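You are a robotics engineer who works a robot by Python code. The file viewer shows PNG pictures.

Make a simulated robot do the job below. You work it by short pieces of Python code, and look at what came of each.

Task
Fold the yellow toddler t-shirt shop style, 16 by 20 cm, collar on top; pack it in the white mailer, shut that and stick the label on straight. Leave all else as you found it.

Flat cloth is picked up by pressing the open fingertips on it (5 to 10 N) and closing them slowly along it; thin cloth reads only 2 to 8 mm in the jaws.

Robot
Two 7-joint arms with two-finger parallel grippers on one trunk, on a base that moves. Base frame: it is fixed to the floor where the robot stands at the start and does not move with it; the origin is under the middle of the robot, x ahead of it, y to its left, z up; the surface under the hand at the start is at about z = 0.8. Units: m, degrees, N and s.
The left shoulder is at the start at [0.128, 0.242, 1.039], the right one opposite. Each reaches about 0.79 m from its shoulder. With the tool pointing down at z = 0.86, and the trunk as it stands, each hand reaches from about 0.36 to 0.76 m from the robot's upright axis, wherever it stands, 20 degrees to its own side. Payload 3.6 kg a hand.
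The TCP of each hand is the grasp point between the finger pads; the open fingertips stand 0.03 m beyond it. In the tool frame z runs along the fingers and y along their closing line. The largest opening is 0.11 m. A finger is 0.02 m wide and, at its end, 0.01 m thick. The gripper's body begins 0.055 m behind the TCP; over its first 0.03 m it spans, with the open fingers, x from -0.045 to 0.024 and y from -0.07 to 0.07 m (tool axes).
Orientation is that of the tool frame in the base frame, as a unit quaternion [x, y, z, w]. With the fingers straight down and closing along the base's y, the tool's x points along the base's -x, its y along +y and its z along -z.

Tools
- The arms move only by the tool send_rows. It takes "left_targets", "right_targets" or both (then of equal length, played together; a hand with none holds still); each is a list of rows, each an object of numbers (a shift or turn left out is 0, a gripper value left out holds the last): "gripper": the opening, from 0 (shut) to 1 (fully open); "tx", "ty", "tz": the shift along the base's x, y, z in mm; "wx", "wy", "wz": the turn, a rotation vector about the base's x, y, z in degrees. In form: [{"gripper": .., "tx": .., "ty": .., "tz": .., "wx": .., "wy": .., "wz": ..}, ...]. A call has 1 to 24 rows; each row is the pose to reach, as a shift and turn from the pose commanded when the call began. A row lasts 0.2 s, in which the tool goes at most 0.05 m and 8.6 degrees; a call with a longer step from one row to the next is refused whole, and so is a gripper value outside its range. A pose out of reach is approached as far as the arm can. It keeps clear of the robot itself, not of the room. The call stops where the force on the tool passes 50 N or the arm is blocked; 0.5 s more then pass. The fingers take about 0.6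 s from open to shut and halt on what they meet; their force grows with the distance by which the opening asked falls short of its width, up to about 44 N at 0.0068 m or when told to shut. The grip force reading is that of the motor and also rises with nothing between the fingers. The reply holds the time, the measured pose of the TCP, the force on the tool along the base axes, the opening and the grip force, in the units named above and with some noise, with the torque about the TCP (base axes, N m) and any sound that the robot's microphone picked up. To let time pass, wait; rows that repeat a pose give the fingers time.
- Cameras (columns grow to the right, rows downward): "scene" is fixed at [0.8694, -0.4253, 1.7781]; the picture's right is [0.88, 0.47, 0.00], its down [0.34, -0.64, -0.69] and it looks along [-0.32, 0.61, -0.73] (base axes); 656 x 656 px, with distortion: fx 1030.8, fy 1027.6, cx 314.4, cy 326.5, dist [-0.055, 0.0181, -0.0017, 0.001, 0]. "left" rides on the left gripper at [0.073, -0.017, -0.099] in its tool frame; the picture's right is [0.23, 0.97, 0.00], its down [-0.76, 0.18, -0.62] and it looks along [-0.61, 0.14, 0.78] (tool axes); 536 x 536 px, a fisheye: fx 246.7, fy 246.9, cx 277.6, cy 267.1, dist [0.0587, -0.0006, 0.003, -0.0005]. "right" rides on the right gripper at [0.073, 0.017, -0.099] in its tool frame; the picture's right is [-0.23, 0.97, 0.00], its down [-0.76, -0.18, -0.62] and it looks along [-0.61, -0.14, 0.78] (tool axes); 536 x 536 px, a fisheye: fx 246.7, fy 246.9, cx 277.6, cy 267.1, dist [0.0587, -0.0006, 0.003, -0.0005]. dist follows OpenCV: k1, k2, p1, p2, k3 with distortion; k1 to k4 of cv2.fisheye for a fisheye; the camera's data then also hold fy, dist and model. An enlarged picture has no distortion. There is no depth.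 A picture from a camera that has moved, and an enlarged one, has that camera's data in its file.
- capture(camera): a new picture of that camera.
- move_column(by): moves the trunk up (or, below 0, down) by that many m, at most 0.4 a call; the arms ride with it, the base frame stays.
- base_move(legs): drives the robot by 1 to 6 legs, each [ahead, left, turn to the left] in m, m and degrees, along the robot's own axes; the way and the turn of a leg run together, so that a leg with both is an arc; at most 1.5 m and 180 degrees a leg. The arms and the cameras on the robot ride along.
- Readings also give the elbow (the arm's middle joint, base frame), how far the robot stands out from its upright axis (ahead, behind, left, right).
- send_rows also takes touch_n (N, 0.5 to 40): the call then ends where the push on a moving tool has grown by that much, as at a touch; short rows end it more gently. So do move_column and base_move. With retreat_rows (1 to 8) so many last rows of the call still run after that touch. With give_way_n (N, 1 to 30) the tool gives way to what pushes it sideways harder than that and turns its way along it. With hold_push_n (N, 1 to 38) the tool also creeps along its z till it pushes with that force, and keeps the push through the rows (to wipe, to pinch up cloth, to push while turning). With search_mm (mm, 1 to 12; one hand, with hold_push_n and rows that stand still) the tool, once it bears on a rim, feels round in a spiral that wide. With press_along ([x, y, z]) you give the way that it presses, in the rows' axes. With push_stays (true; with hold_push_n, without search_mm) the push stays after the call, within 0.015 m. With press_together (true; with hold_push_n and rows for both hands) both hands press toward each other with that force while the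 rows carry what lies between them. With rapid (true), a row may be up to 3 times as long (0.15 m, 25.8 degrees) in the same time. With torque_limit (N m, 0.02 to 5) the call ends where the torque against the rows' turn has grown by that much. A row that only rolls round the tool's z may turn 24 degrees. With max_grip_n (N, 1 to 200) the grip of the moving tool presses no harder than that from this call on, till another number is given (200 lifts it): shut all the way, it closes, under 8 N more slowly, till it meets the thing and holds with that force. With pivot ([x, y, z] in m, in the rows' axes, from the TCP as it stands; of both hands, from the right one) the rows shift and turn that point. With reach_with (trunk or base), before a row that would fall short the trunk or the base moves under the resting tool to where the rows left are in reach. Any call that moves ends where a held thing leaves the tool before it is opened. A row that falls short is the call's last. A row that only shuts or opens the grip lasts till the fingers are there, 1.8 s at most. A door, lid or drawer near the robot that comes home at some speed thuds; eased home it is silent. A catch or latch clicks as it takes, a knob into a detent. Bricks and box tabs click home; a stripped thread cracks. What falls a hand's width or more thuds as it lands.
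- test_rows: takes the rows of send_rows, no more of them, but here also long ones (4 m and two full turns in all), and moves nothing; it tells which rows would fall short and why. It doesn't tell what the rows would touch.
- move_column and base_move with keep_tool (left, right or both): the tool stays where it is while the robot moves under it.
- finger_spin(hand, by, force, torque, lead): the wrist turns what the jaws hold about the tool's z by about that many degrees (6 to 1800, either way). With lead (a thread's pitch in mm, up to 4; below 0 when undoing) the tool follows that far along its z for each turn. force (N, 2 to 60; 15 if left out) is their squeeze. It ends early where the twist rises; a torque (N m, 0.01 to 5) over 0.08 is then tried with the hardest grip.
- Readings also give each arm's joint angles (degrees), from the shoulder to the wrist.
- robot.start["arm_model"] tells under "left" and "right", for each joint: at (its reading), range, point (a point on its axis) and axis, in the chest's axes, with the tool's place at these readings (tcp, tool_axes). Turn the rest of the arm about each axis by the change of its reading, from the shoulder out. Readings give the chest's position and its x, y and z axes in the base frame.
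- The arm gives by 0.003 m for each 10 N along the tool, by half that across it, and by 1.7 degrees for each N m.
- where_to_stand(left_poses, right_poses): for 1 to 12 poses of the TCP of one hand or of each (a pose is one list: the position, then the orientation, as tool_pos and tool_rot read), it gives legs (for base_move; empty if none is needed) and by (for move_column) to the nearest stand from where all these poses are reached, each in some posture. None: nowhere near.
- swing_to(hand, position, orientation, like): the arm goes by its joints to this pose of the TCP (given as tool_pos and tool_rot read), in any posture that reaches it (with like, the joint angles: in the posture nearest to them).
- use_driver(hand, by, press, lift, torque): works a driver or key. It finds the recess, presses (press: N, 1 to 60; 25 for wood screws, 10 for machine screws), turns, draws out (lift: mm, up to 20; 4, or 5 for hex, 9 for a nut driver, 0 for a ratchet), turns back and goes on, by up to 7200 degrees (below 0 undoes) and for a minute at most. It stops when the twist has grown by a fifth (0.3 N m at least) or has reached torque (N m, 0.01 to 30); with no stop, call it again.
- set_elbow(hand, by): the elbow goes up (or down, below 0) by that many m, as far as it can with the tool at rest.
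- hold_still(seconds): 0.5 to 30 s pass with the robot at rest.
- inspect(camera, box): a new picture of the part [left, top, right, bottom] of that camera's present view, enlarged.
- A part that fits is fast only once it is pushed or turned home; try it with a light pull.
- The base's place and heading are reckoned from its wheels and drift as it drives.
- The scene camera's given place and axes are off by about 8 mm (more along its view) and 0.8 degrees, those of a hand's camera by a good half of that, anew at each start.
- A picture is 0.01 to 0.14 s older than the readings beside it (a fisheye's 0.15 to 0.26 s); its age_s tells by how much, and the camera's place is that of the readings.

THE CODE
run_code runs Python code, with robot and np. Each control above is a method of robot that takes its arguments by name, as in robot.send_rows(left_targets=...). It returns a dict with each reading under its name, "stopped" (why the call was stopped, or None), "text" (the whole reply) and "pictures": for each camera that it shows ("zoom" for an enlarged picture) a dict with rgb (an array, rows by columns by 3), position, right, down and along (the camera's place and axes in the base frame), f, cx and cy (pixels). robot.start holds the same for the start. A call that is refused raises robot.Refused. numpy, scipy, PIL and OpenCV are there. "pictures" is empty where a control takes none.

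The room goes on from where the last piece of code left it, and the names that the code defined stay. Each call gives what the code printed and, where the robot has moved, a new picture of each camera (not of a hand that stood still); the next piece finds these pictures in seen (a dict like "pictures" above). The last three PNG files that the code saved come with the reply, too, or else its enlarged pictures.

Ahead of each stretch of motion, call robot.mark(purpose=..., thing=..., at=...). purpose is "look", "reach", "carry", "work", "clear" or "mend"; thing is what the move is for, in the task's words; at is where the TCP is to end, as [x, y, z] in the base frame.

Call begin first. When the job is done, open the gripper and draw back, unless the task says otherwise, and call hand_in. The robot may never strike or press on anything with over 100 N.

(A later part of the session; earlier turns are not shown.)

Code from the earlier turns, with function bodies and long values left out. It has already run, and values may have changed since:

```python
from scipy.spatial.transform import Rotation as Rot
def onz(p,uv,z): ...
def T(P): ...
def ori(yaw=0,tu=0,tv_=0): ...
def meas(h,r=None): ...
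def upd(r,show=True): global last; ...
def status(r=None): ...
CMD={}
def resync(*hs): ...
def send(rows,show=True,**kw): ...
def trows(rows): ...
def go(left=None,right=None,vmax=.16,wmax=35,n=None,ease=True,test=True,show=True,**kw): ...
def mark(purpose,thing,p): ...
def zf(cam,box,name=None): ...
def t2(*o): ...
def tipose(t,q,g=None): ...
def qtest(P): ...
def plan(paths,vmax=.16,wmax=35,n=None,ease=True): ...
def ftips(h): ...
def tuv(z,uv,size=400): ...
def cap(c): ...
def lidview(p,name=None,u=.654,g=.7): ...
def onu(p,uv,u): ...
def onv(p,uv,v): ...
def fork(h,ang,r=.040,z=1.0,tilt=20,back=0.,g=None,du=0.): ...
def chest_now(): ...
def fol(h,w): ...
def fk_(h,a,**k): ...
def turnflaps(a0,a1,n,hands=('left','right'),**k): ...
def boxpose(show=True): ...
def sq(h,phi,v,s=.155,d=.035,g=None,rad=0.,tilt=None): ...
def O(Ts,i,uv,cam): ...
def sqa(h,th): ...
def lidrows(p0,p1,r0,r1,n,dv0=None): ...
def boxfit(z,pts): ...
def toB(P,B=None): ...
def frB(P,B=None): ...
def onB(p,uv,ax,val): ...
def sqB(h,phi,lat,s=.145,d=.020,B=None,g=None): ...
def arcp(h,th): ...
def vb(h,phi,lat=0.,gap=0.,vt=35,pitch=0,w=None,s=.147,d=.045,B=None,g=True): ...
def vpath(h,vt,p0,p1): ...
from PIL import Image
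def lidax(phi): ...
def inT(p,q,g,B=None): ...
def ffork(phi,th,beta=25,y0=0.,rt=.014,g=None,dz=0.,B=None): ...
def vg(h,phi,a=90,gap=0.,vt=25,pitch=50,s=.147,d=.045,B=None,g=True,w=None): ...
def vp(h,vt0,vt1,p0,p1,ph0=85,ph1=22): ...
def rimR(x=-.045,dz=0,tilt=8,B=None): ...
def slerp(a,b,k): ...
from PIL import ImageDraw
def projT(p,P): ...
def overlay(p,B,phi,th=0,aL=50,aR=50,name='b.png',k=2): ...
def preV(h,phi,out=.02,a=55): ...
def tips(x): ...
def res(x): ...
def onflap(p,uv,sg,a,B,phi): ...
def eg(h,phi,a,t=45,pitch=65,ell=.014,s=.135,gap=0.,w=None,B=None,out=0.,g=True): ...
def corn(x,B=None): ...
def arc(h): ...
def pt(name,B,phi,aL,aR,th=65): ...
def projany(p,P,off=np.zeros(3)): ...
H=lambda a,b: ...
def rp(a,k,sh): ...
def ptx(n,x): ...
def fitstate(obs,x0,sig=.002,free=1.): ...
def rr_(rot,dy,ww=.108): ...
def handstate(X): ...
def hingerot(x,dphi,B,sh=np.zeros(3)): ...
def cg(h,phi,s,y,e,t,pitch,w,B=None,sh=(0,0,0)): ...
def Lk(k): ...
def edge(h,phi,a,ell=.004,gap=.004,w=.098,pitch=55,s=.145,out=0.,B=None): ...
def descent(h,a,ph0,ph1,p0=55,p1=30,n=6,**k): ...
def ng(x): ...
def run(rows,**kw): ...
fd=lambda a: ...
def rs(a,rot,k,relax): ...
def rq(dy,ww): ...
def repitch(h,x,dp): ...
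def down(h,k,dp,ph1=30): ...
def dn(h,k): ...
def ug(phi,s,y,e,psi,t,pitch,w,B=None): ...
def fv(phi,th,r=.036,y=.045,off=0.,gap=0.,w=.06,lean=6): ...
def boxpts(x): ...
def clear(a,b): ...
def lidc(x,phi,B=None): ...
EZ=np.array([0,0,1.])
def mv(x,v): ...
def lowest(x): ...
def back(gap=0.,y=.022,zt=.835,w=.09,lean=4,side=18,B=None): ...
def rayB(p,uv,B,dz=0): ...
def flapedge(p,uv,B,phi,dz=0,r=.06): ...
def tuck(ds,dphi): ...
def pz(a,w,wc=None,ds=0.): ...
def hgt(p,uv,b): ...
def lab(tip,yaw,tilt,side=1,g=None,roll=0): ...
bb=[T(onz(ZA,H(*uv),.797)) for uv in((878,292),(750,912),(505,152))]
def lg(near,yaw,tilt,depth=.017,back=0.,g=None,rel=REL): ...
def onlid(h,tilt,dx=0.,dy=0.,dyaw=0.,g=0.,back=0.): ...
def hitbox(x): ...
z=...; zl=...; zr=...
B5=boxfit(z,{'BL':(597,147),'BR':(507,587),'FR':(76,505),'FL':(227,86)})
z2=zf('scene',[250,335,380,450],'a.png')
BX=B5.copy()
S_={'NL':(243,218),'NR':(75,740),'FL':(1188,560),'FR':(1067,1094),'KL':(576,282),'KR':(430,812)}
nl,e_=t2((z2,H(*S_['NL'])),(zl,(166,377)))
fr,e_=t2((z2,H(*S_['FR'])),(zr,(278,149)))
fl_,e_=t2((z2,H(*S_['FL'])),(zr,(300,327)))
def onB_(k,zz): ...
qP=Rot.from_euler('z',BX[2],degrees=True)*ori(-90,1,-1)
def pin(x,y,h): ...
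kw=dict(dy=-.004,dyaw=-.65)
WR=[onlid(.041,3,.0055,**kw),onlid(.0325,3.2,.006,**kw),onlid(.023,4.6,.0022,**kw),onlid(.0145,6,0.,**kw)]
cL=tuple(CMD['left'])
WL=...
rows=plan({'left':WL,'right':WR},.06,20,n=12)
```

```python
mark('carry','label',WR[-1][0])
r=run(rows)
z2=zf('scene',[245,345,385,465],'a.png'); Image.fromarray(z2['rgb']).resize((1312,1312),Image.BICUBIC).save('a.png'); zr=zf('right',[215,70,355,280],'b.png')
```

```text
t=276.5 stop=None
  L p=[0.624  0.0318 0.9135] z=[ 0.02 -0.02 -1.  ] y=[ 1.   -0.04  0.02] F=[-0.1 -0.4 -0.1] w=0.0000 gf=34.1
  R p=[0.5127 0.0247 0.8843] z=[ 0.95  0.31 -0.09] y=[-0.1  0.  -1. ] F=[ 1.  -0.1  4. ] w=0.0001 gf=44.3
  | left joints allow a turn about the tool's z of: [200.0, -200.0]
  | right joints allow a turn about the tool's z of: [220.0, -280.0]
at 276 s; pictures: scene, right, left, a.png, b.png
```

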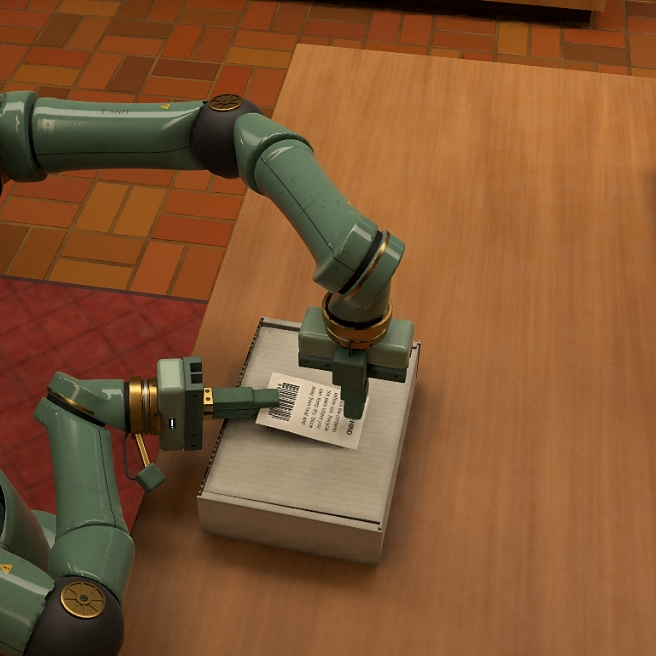

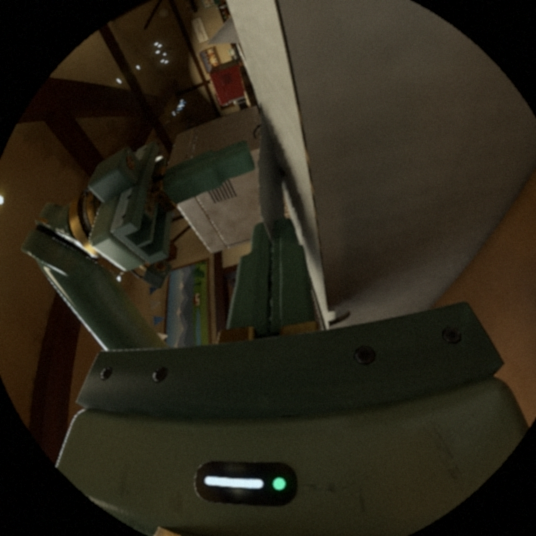

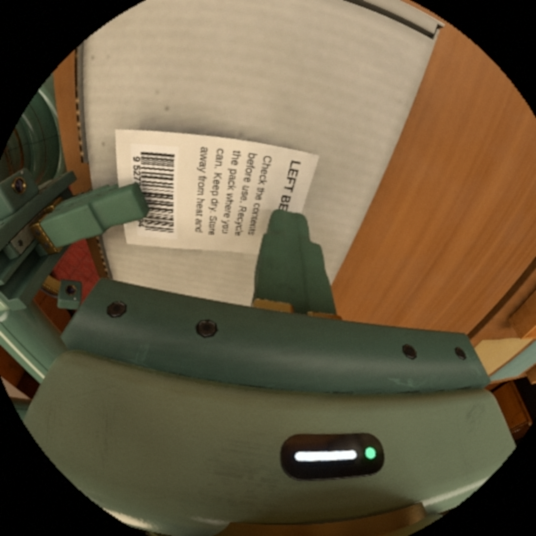

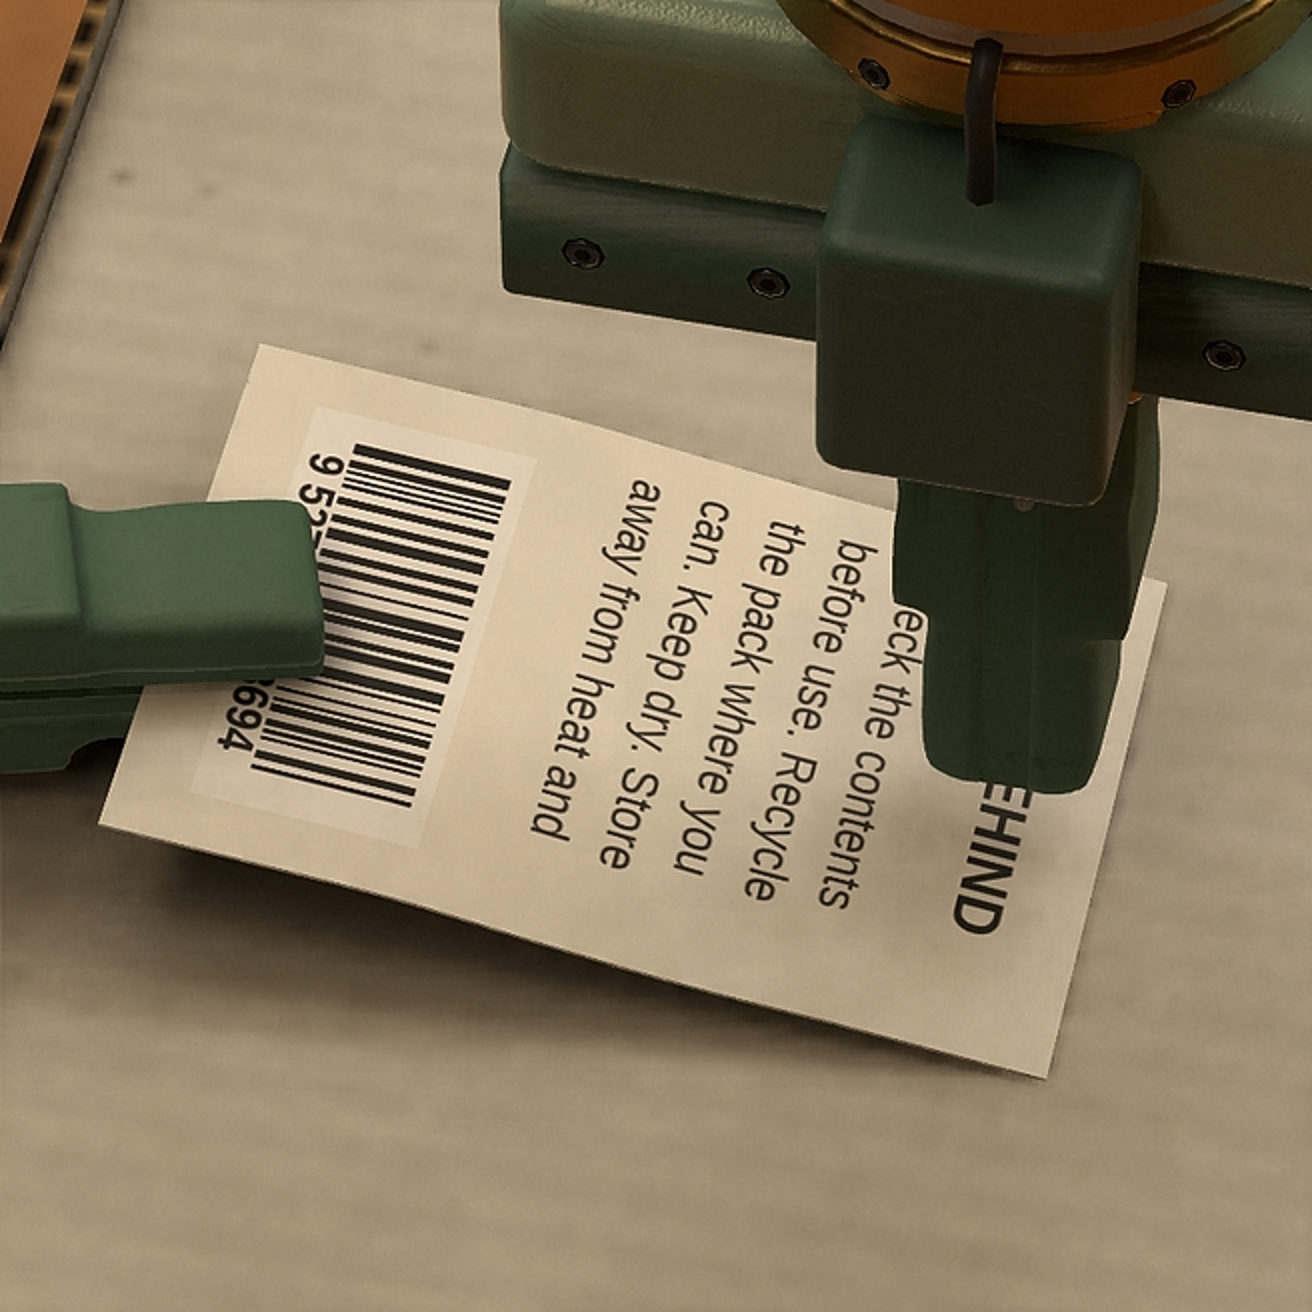

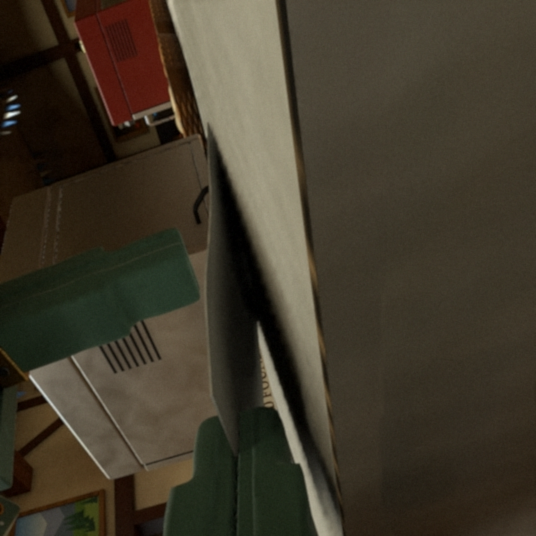

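```python
S_={'NL':(261,344),'NR':(98,824),'FL':(1168,582),'FR':(1047,1079)}
Pp={k:onB_(k,{'N':.8835,'F':.8678}[k[0]]) for k in S_}; hd=[]
for a in'NF':
    d=Pp[a+'L']-Pp[a+'R']; hd.append(np.degrees(np.arctan2(-d[0],d[1]))); print(a,'mid',((Pp[a+'L']+Pp[a+'R'])/2).round(4),'heading %.2f'%hd[-1],'width %.4f'%np.linalg.norm(d))
if abs(np.mean(hd))<.8:
    mark('work','label',pin(.042,0,0)[0])
    r=send({'left':[pin(.042,0,h) for h in(.011,.005,.001,0,0,0,0)]},hold_push_n=8,push_stays=True)
    z2=zf('scene',[245,345,385,465],'a.png'); zr=zf('right',[215,70,355,280],'b.png')
```

```text
N mid [-0.0594  0.0001  0.8835] heading -0.41 width 0.0758
F mid [0.0539 0.0002 0.8678] heading -0.17 width 0.0764
t=278.0 stop=None
  L p=[0.6237 0.0314 0.8952] z=[ 0.02 -0.02 -1.  ] y=[ 1.   -0.05  0.02] F=[-2.1  0.8  8.5] w=0.0000 gf=34.4
  R p=[0.5128 0.0248 0.8842] z=[ 0.95  0.31 -0.1 ] y=[-0.1   0.   -0.99] F=[ 3.1 -0.5  3.2] w=0.0001 gf=44.4
  | left joints allow a turn about the tool's z of: [200.0, -200.0]
at 278 s; pictures: scene, left, a.png, b.png
```

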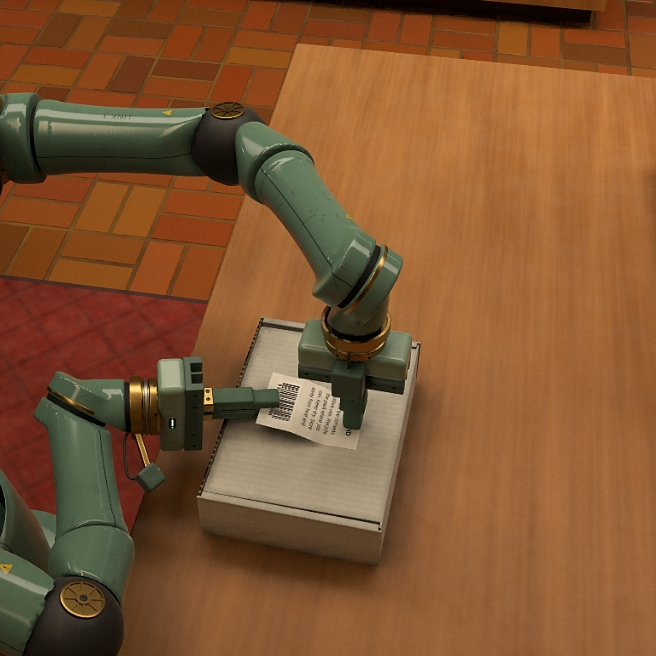

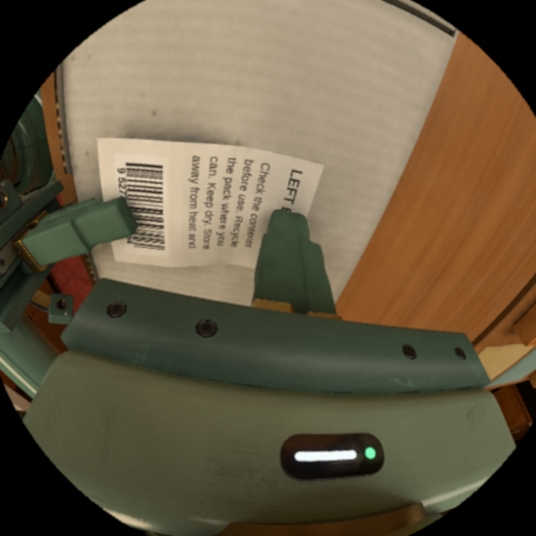

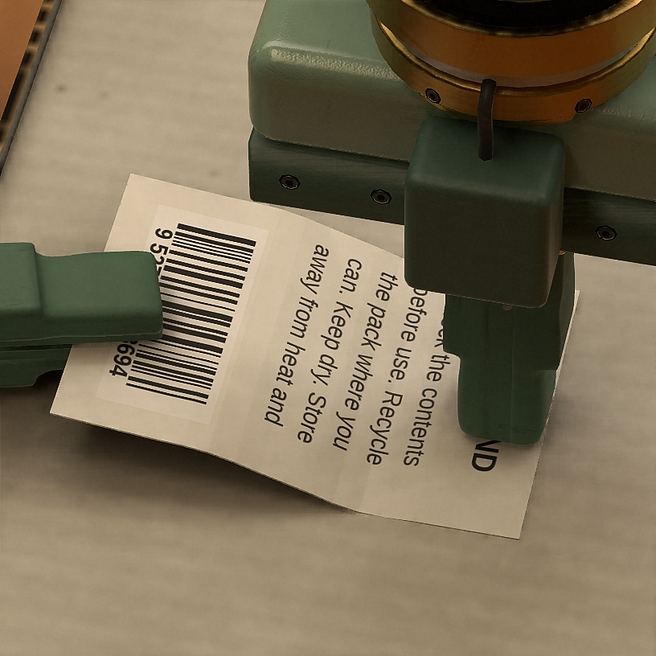

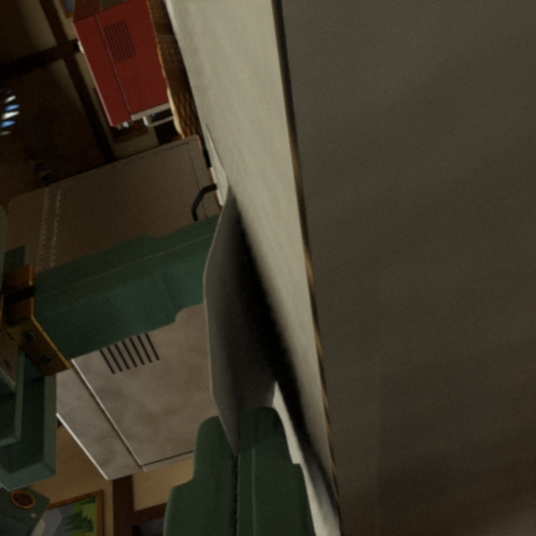

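```python
p0,q0,_=CMD['right']; zt_=q0.apply([0,0,1]); fw=Rot.from_euler('z',BX[2],degrees=True).apply([1,0,0])
qE=lab((0,0,0),20,40,-1)[1]
R_=[(p0+fw*.001+EZ*.001,q0,.014),(p0+fw*.001+EZ*.004,q0,.014),(p0-zt_*.004+EZ*.006,q0,.014)]
CMD_=CMD['right']; CMD['right']=list(R_[-1])
W=[(p0-zt_*.032+EZ*.005,q0,.014),(p0-zt_*.045+[0,-.03,.03],slerp(q0,qE,.15),.03),(np.array([.48,-.14,.98]),slerp(q0,qE,.6),.06),(np.array([.50,-.27,1.0]),qE,.08)]
R2=plan({'right':W},.16,35)['right']; CMD['right']=CMD_
rows={'right':R_+R2}; t=trows(rows); print(len(rows['right']),t,[float(hitbox(x)) for x in rows['right']])
if 'every row' in t:
    mark('clear','label',W[-1][0])
    r=send(rows)
    z2=zf('scene',[245,345,385,465],'a.png')
```

```text
16 right hand would fall short: row 7, 8, 9, 10, 11, 12, 13, 14, 15, 16 (row 7: joint 4 at its end (1 is at the shoulder); short by 0.005 m and 1.0 degrees; another posture of the arm reaches the last pose; with reach_with the robot looks for a place from which the rows are in reach) [-0.0063, -0.0033, -0.0009, -0.0007, 0.0008, 0.0117, 0.0241, 0.0364, 0.0476, 0.0563, 0.0613, 0.0699, 0.1022, 0.135, 0.1517, 0.1516]
at 278 s; pictures: scene
```

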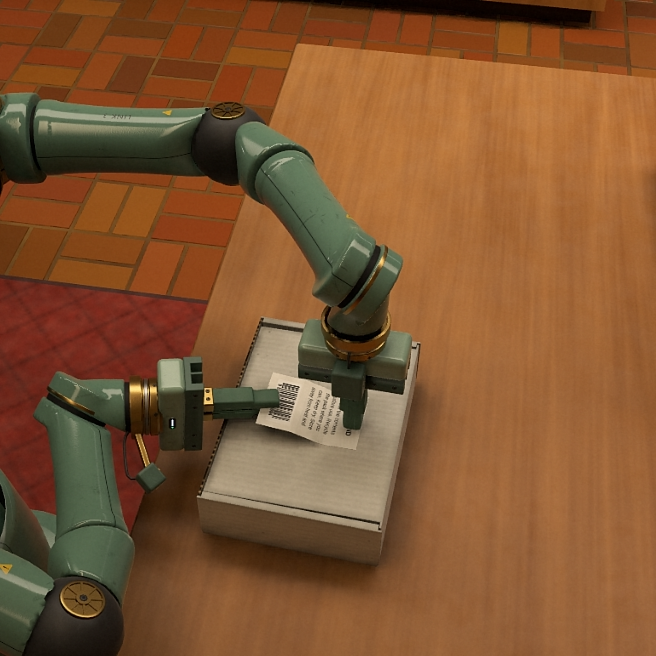

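```python
qE=lab((0,0,0),28,62,-1)[1]
R_=[(p0+fw*.0016+EZ*.004,q0,.013),(p0+fw*.0016+EZ*.0055,q0,.013),(p0-zt_*.004+EZ*.006,q0,.013)]
CMD_=CMD['right']; CMD['right']=list(R_[-1])
W=[(p0-zt_*.031+EZ*.005,q0,.013),(p0-zt_*.03+[0,-.02,.028],slerp(q0,qE,.2),.025),(np.array([.525,-.12,.975]),slerp(q0,qE,.65),.06),(np.array([.54,-.27,1.0]),qE,.08)]
R2=plan({'right':W},.16,38)['right']; CMD['right']=CMD_
rows={'right':R_+R2}; t=trows(rows); print(len(rows['right']),t,[float(hitbox(x)) for x in rows['right']])
for x in rows['right'][:9]: print(toB(tips(x)[1]).round(3))
```

```text
17 every row is in reach [-0.0028, -0.0013, -0.0004, -0.0003, 0.0012, 0.0075, 0.0172, 0.0274, 0.0383, 0.0481, 0.0551, 0.0617, 0.0801, 0.1136, 0.1295, 0.1292, 0.1297]
[-0.041 -0.001  0.874]
[-0.041 -0.001  0.875]
[-0.046 -0.003  0.876]
[-0.055 -0.005  0.876]
[-0.071 -0.012  0.878]
[-0.073 -0.023  0.884]
[-0.074 -0.041  0.893]
[-0.07  -0.065  0.903]
[-0.062 -0.094  0.913]
at 278 s; pictures: scene
```

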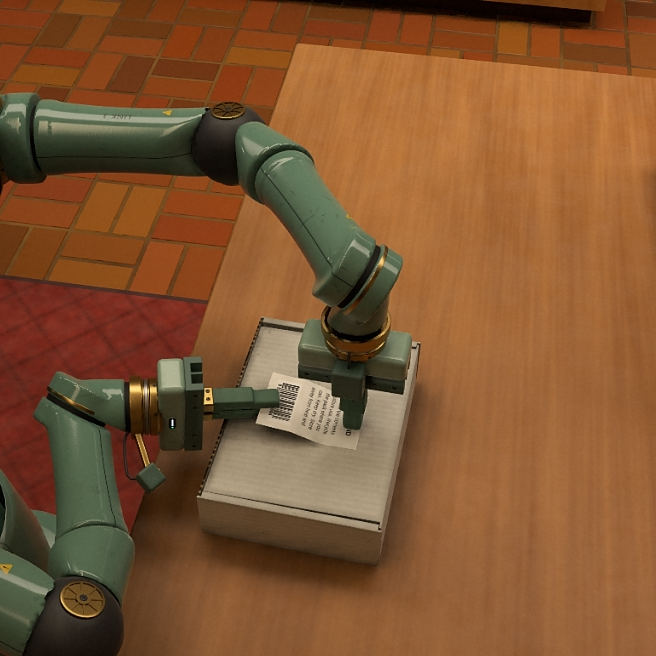

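```python
mark('clear','label',W[-1][0])
r=send(rows)
z2=zf('scene',[245,345,385,465],'a.png')
```

```text
t=281.9 stop=None
  L p=[0.6237 0.0314 0.8952] z=[ 0.02 -0.02 -1.  ] y=[ 1.   -0.05  0.02] F=[-1.5  0.6  7.9] w=0.0000 gf=34.5
  R p=[ 0.5395 -0.2699  1.0008] z=[ 0.42  0.22 -0.88] y=[-0.78 -0.41 -0.47] F=[ 0.1 -0.6  1.2] w=0.0798 gf=0.0
  | right joints allow a turn about the tool's z of: [210.0, -170.0]
at 282 s; pictures: scene, right, a.png
```

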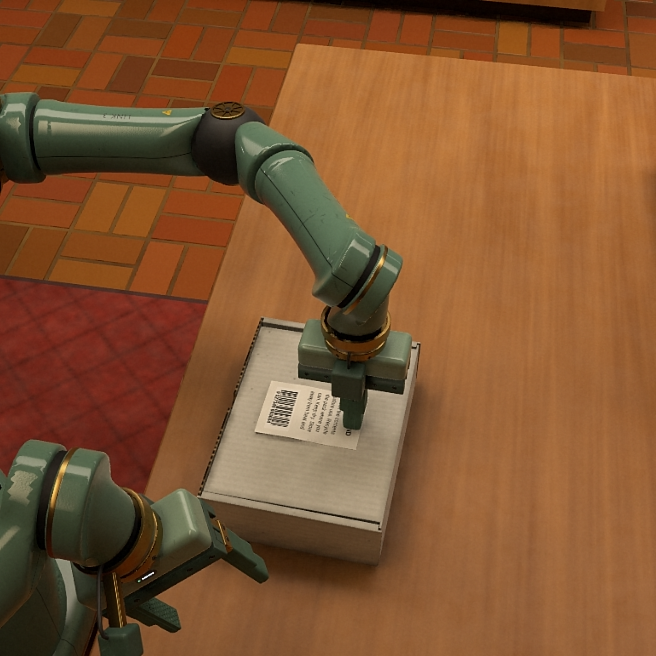

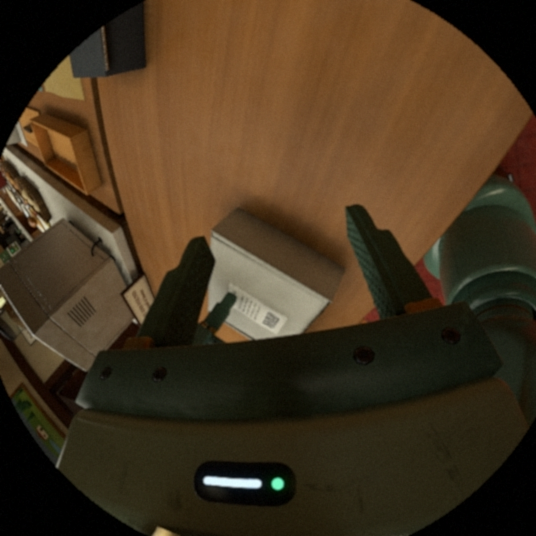

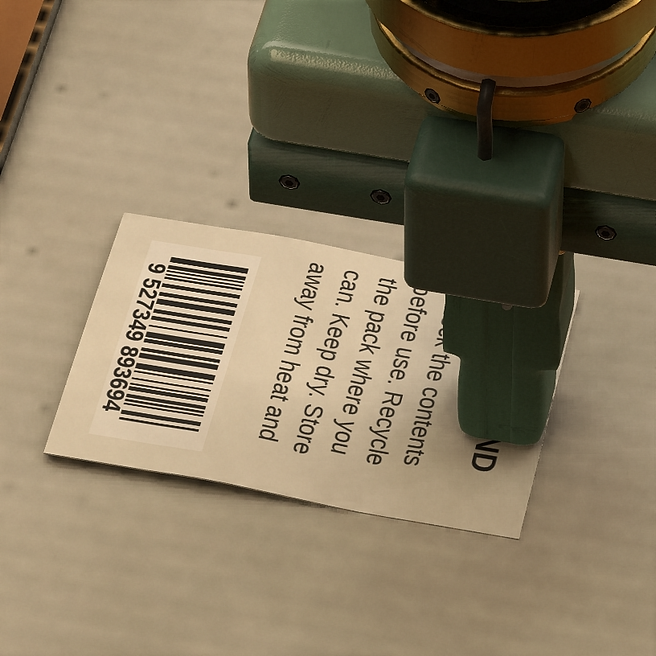

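```python
CMD['left'][0]=CMD['left'][0]+[0,0,-.002]
def dab(x0,x1,hl):
    mark('work','label',pin(x1,0,hl)[0])
    r=send({'left':[pin(x0,0,.003),pin(x0*.75+x1*.25,0,.009),pin(x0*.25+x1*.75,0,.009),pin(x1,0,.003)]},show=False)
    resync('left'); CMD['left'][2]=0.
    r=send({'left':[pin(x1,0,hl)]*5},hold_push_n=9,show=False)
    print(toB(meas('left')[0]).round(4),r['stopped'],r.get('left_ft_force'),r.get('left_mean force'))
    CMD['left'][0]=CMD['left'][0]+[0,0,-.002]
    return r
r=dab(.042,-.003,-.002)
r=dab(-.003,-.042,-.003)
status(r)
z2=zf('scene',[245,345,385,465],'a.png'); zr=zf('right',[195,200,350,345],'b.png')
```

```text
[-0.0026  0.0006  0.8946] None [0.4, 0.9, 9.4] [0.6, 0.94, 9.78]
[-0.0429 -0.0002  0.8938] None [-1.8, 0.8, 7.5] [-0.33, 0.08, 9.77]
t=286.8 stop=None
  L p=[0.5399 0.0347 0.8938] z=[ 0.01 -0.02 -1.  ] y=[ 1.   -0.04  0.02] F=[-1.5  1.3  7.5] w=0.0000 gf=33.7
  R p=[ 0.539  -0.2701  1.    ] z=[ 0.42  0.22 -0.88] y=[-0.78 -0.41 -0.47] F=[ 0.1 -0.8  1.2] w=0.0798 gf=0.0
  | left joints allow a turn about the tool's z of: [220.0, -200.0]
at 287 s; pictures: scene, left, a.png, b.png
```

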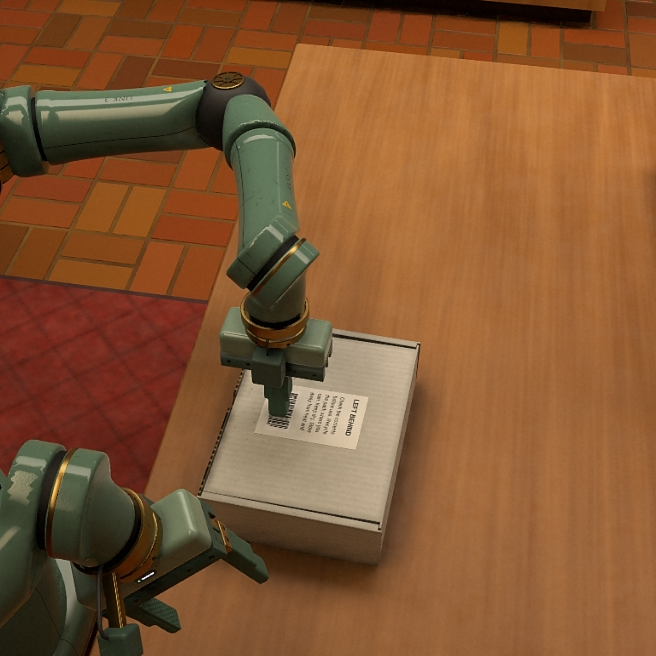

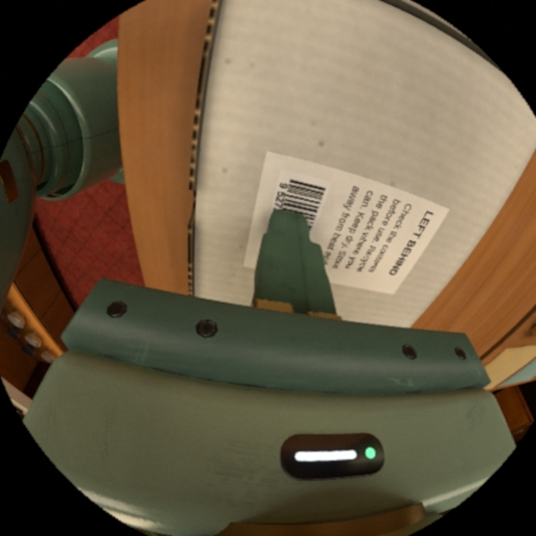

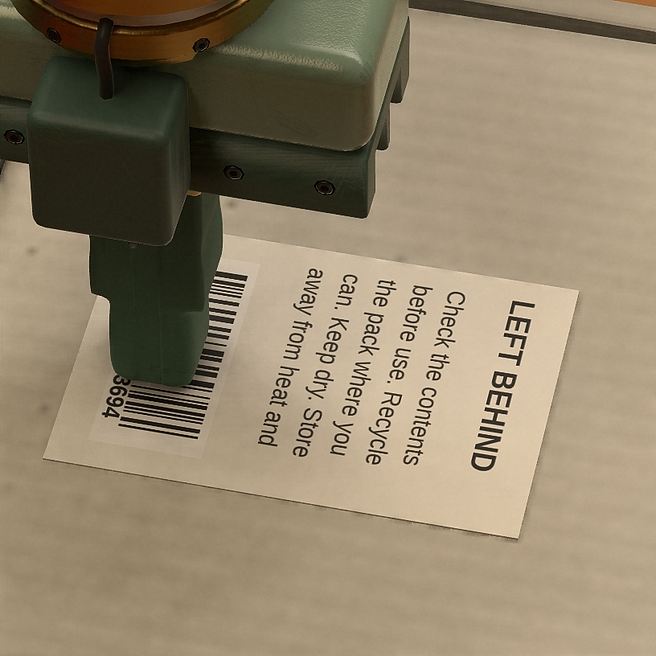

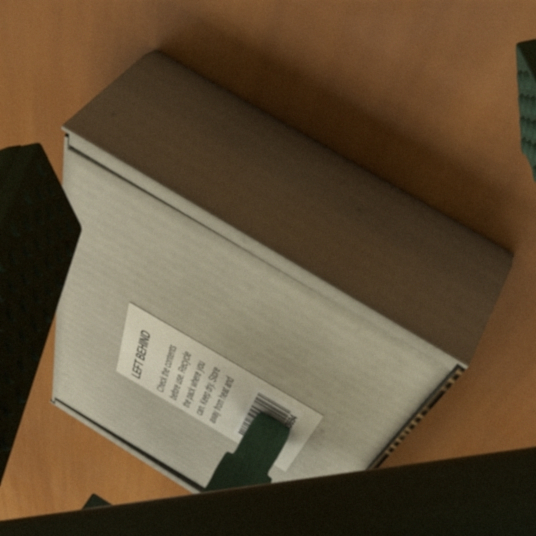

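```python
p,q,_=CMD['left']; qE=ori(-90,15,-8)
W=[(p+[0,.004,.03],q,.015),(np.array([.54,.13,.98]),slerp(q,qE,.55),.055),(np.array([.54,.26,1.0]),qE,.08)]
mark('clear','label',W[-1][0])
r=go(left=W,vmax=.16)
z=zf('scene',[180,300,440,580],'c.png'); z2=zf('scene',[240,350,380,470]); Image.fromarray(z2['rgb']).resize((1312,1312),Image.BICUBIC).save('a.png'); zr=zf('right',[220,275,295,345],'b.png')
```

```text
t=289.4 stop=None
  L p=[0.5404 0.2607 0.9981] z=[ 0.26 -0.14 -0.96] y=[0.97 0.02 0.26] F=[ 0.1 -0.3  0.1] w=0.0790 gf=0.1
  R p=[ 0.5394 -0.2701  1.    ] z=[ 0.42  0.22 -0.88] y=[-0.78 -0.41 -0.47] F=[-0.3 -0.7  1.5] w=0.0798 gf=0.0
  | left joints allow a turn about the tool's z of: [200.0, -200.0]
at 289 s; pictures: scene, left, c.png, a.png, b.png
```

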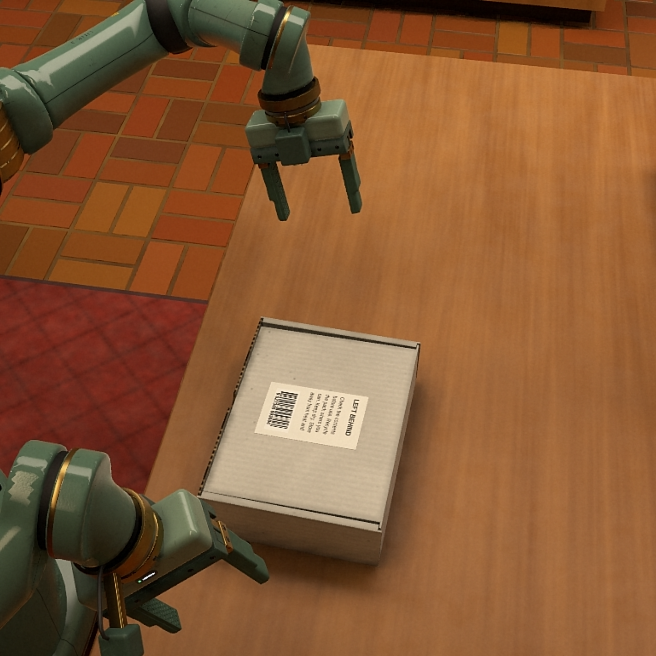

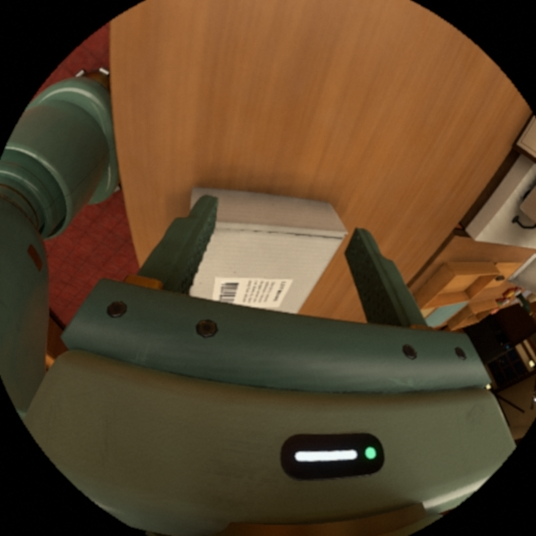

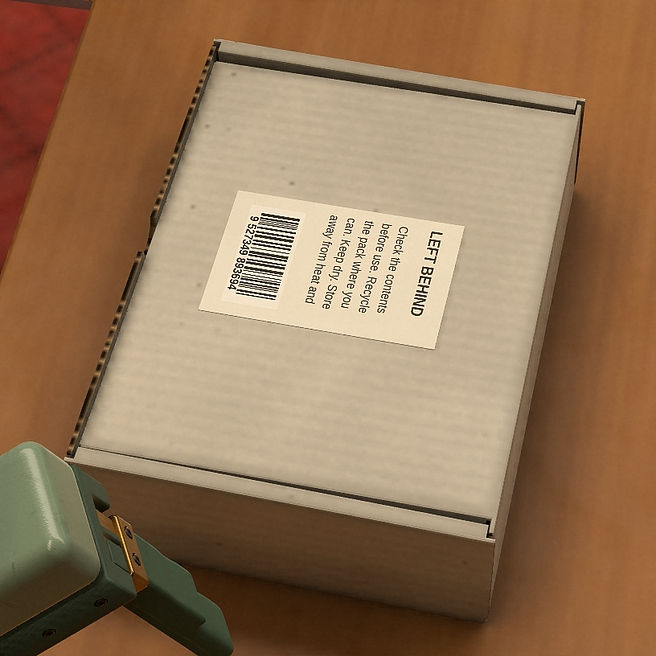

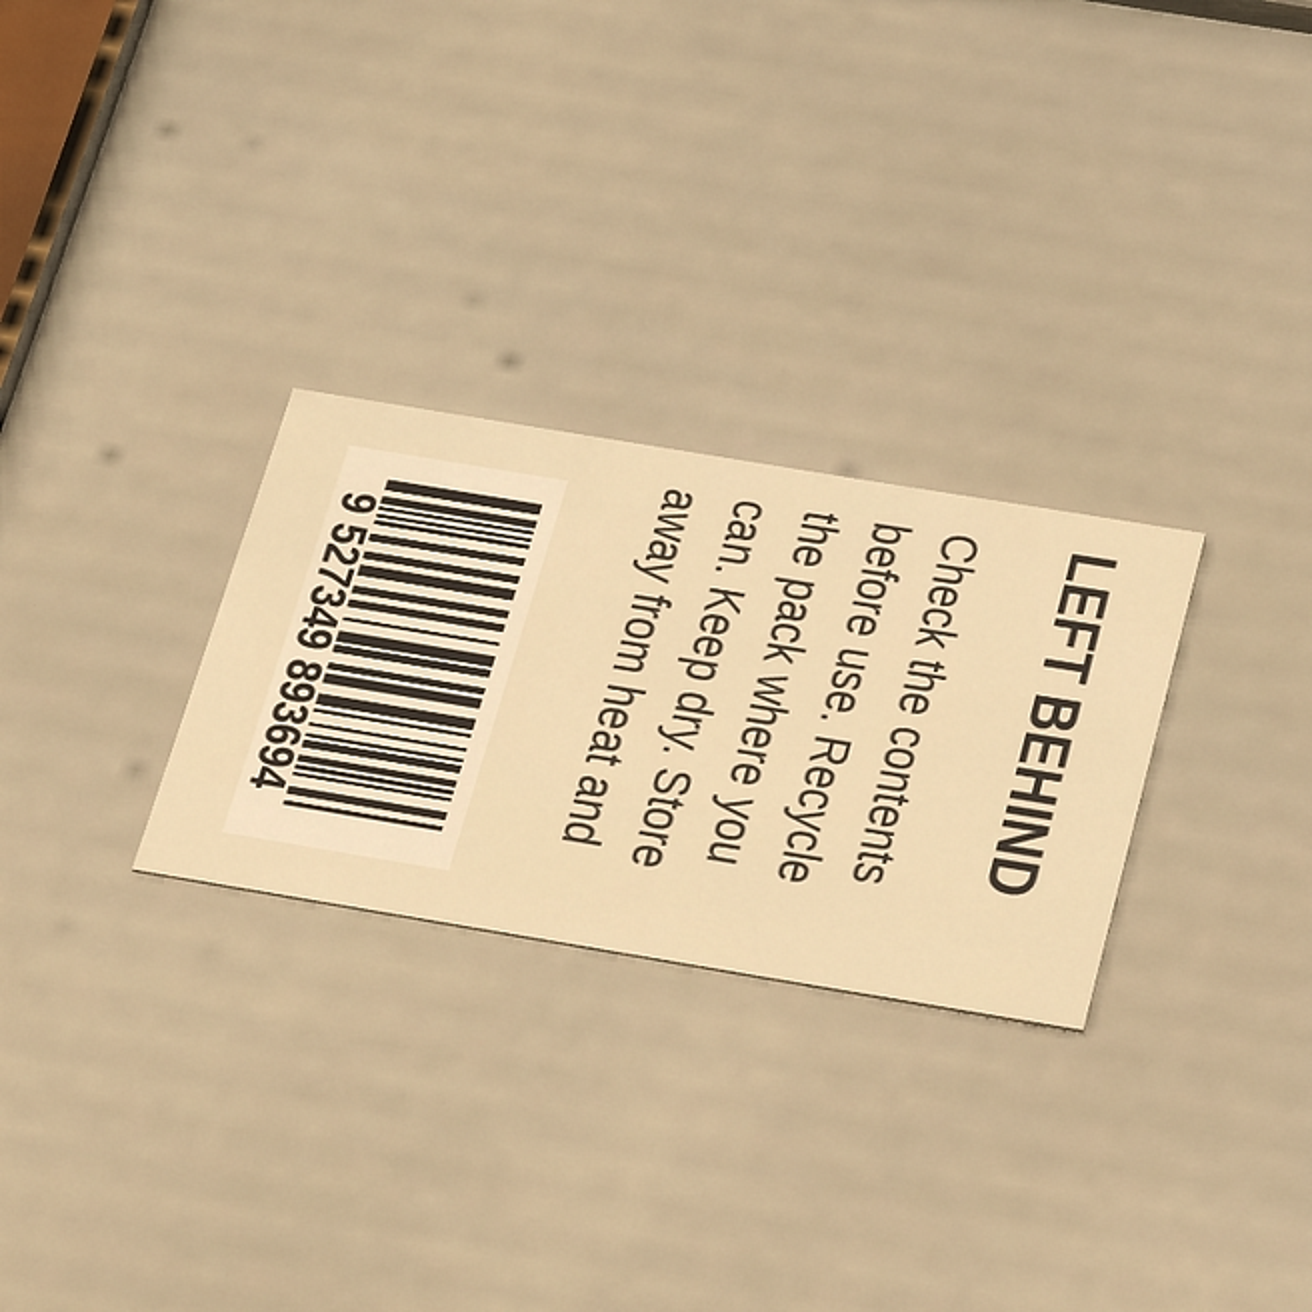

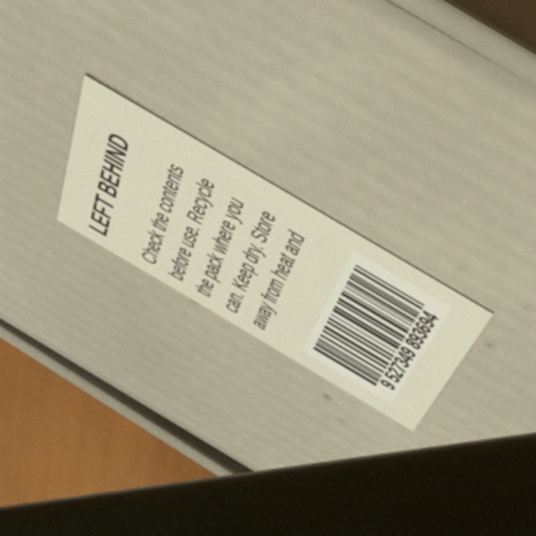

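```python
before=z['rgb'].astype(float)
r=upd(robot.hold_still(seconds=8),False)
zz_=zf('scene',[180,300,440,580],'c.png')
from scipy.ndimage import gaussian_filter
g=lambda a: gaussian_filter(a.mean(2)/a.mean(),1.5); d=np.abs(g(before)-g(zz_['rgb'].astype(float)))[30:430,120:600]; print('change over 8 s: max %.3f mean %.4f'%(d.max(),d.mean()))
BX=boxfit(zz_,{'BL':(586,100),'BR':(496,541),'FR':(64,459),'FL':(215,39)})
S_={'NL':(293,388),'NR':(133,870),'FL':(1205,533),'FR':(1084,1030)}
Pp={k:onB_(k,{'N':.8655,'F':.8672}[k[0]]) for k in S_}
print({k:v.round(4).tolist() for k,v in Pp.items()})
for a,b in(('NL','FL'),('NR','FR')): dd=Pp[b]-Pp[a]; print('long edge %.2f deg, %.4f m'%(np.degrees(np.arctan2(dd[1],dd[0])),np.linalg.norm(dd)))
for a in'NF': dd=Pp[a+'L']-Pp[a+'R']; print('short edge %.2f deg'%np.degrees(np.arctan2(-dd[0],dd[1])))
zd=zf('right',[60,5,170,105]); im=Image.fromarray((255*(zd['rgb']/255.)**.7).astype(np.uint8)); D=ImageDraw.Draw(im)
for b in bb:
    for zq in(.797,.869):
        u=projany(zd,[b[0],b[1],zq]); D.ellipse([u[0]-4,u[1]-4,u[0]+4,u[1]+4],outline='red')
im.save('a.png')
```

```text
change over 8 s: max 0.018 mean 0.0033
box centre [0.5829 0.0328] yaw -2.645036722820925 res [-0.5 -0.1 -0.6 -0.2  0.8  0.4  0.2 -0.1]
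{'NL': [-0.0617, 0.0383, 0.8655], 'NR': [-0.0619, -0.0379, 0.8655], 'FL': [0.0526, 0.039, 0.8672], 'FR': [0.0524, -0.0374, 0.8672]}
long edge 0.36 deg, 0.1142 m
long edge 0.29 deg, 0.1143 m
short edge -0.18 deg
short edge -0.15 deg
at 297 s; pictures: scene, c.png, a.png
```

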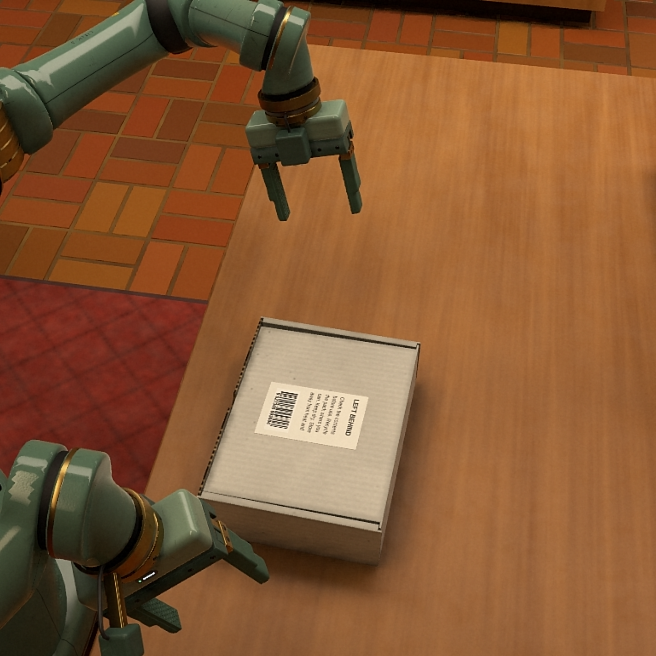

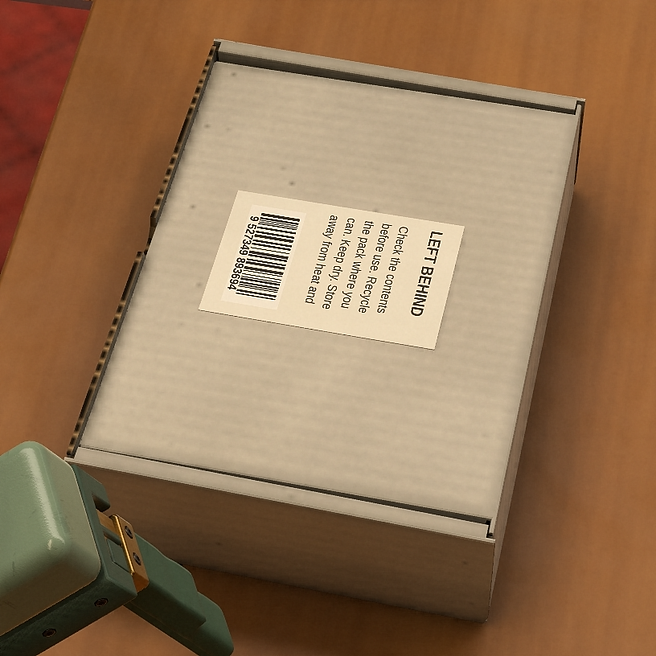

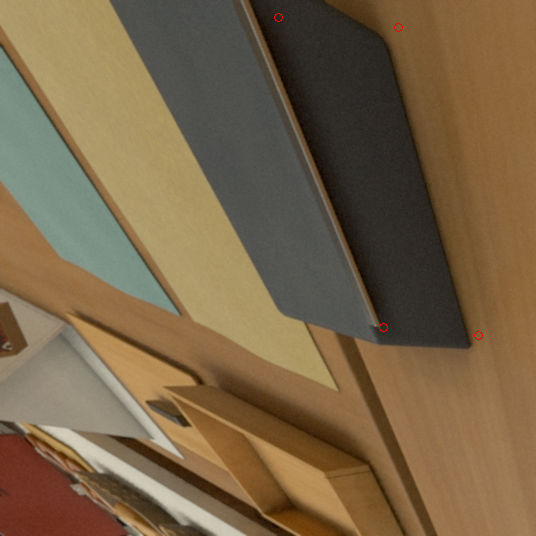

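Request:
hand_in()

```text
Handed in.
```

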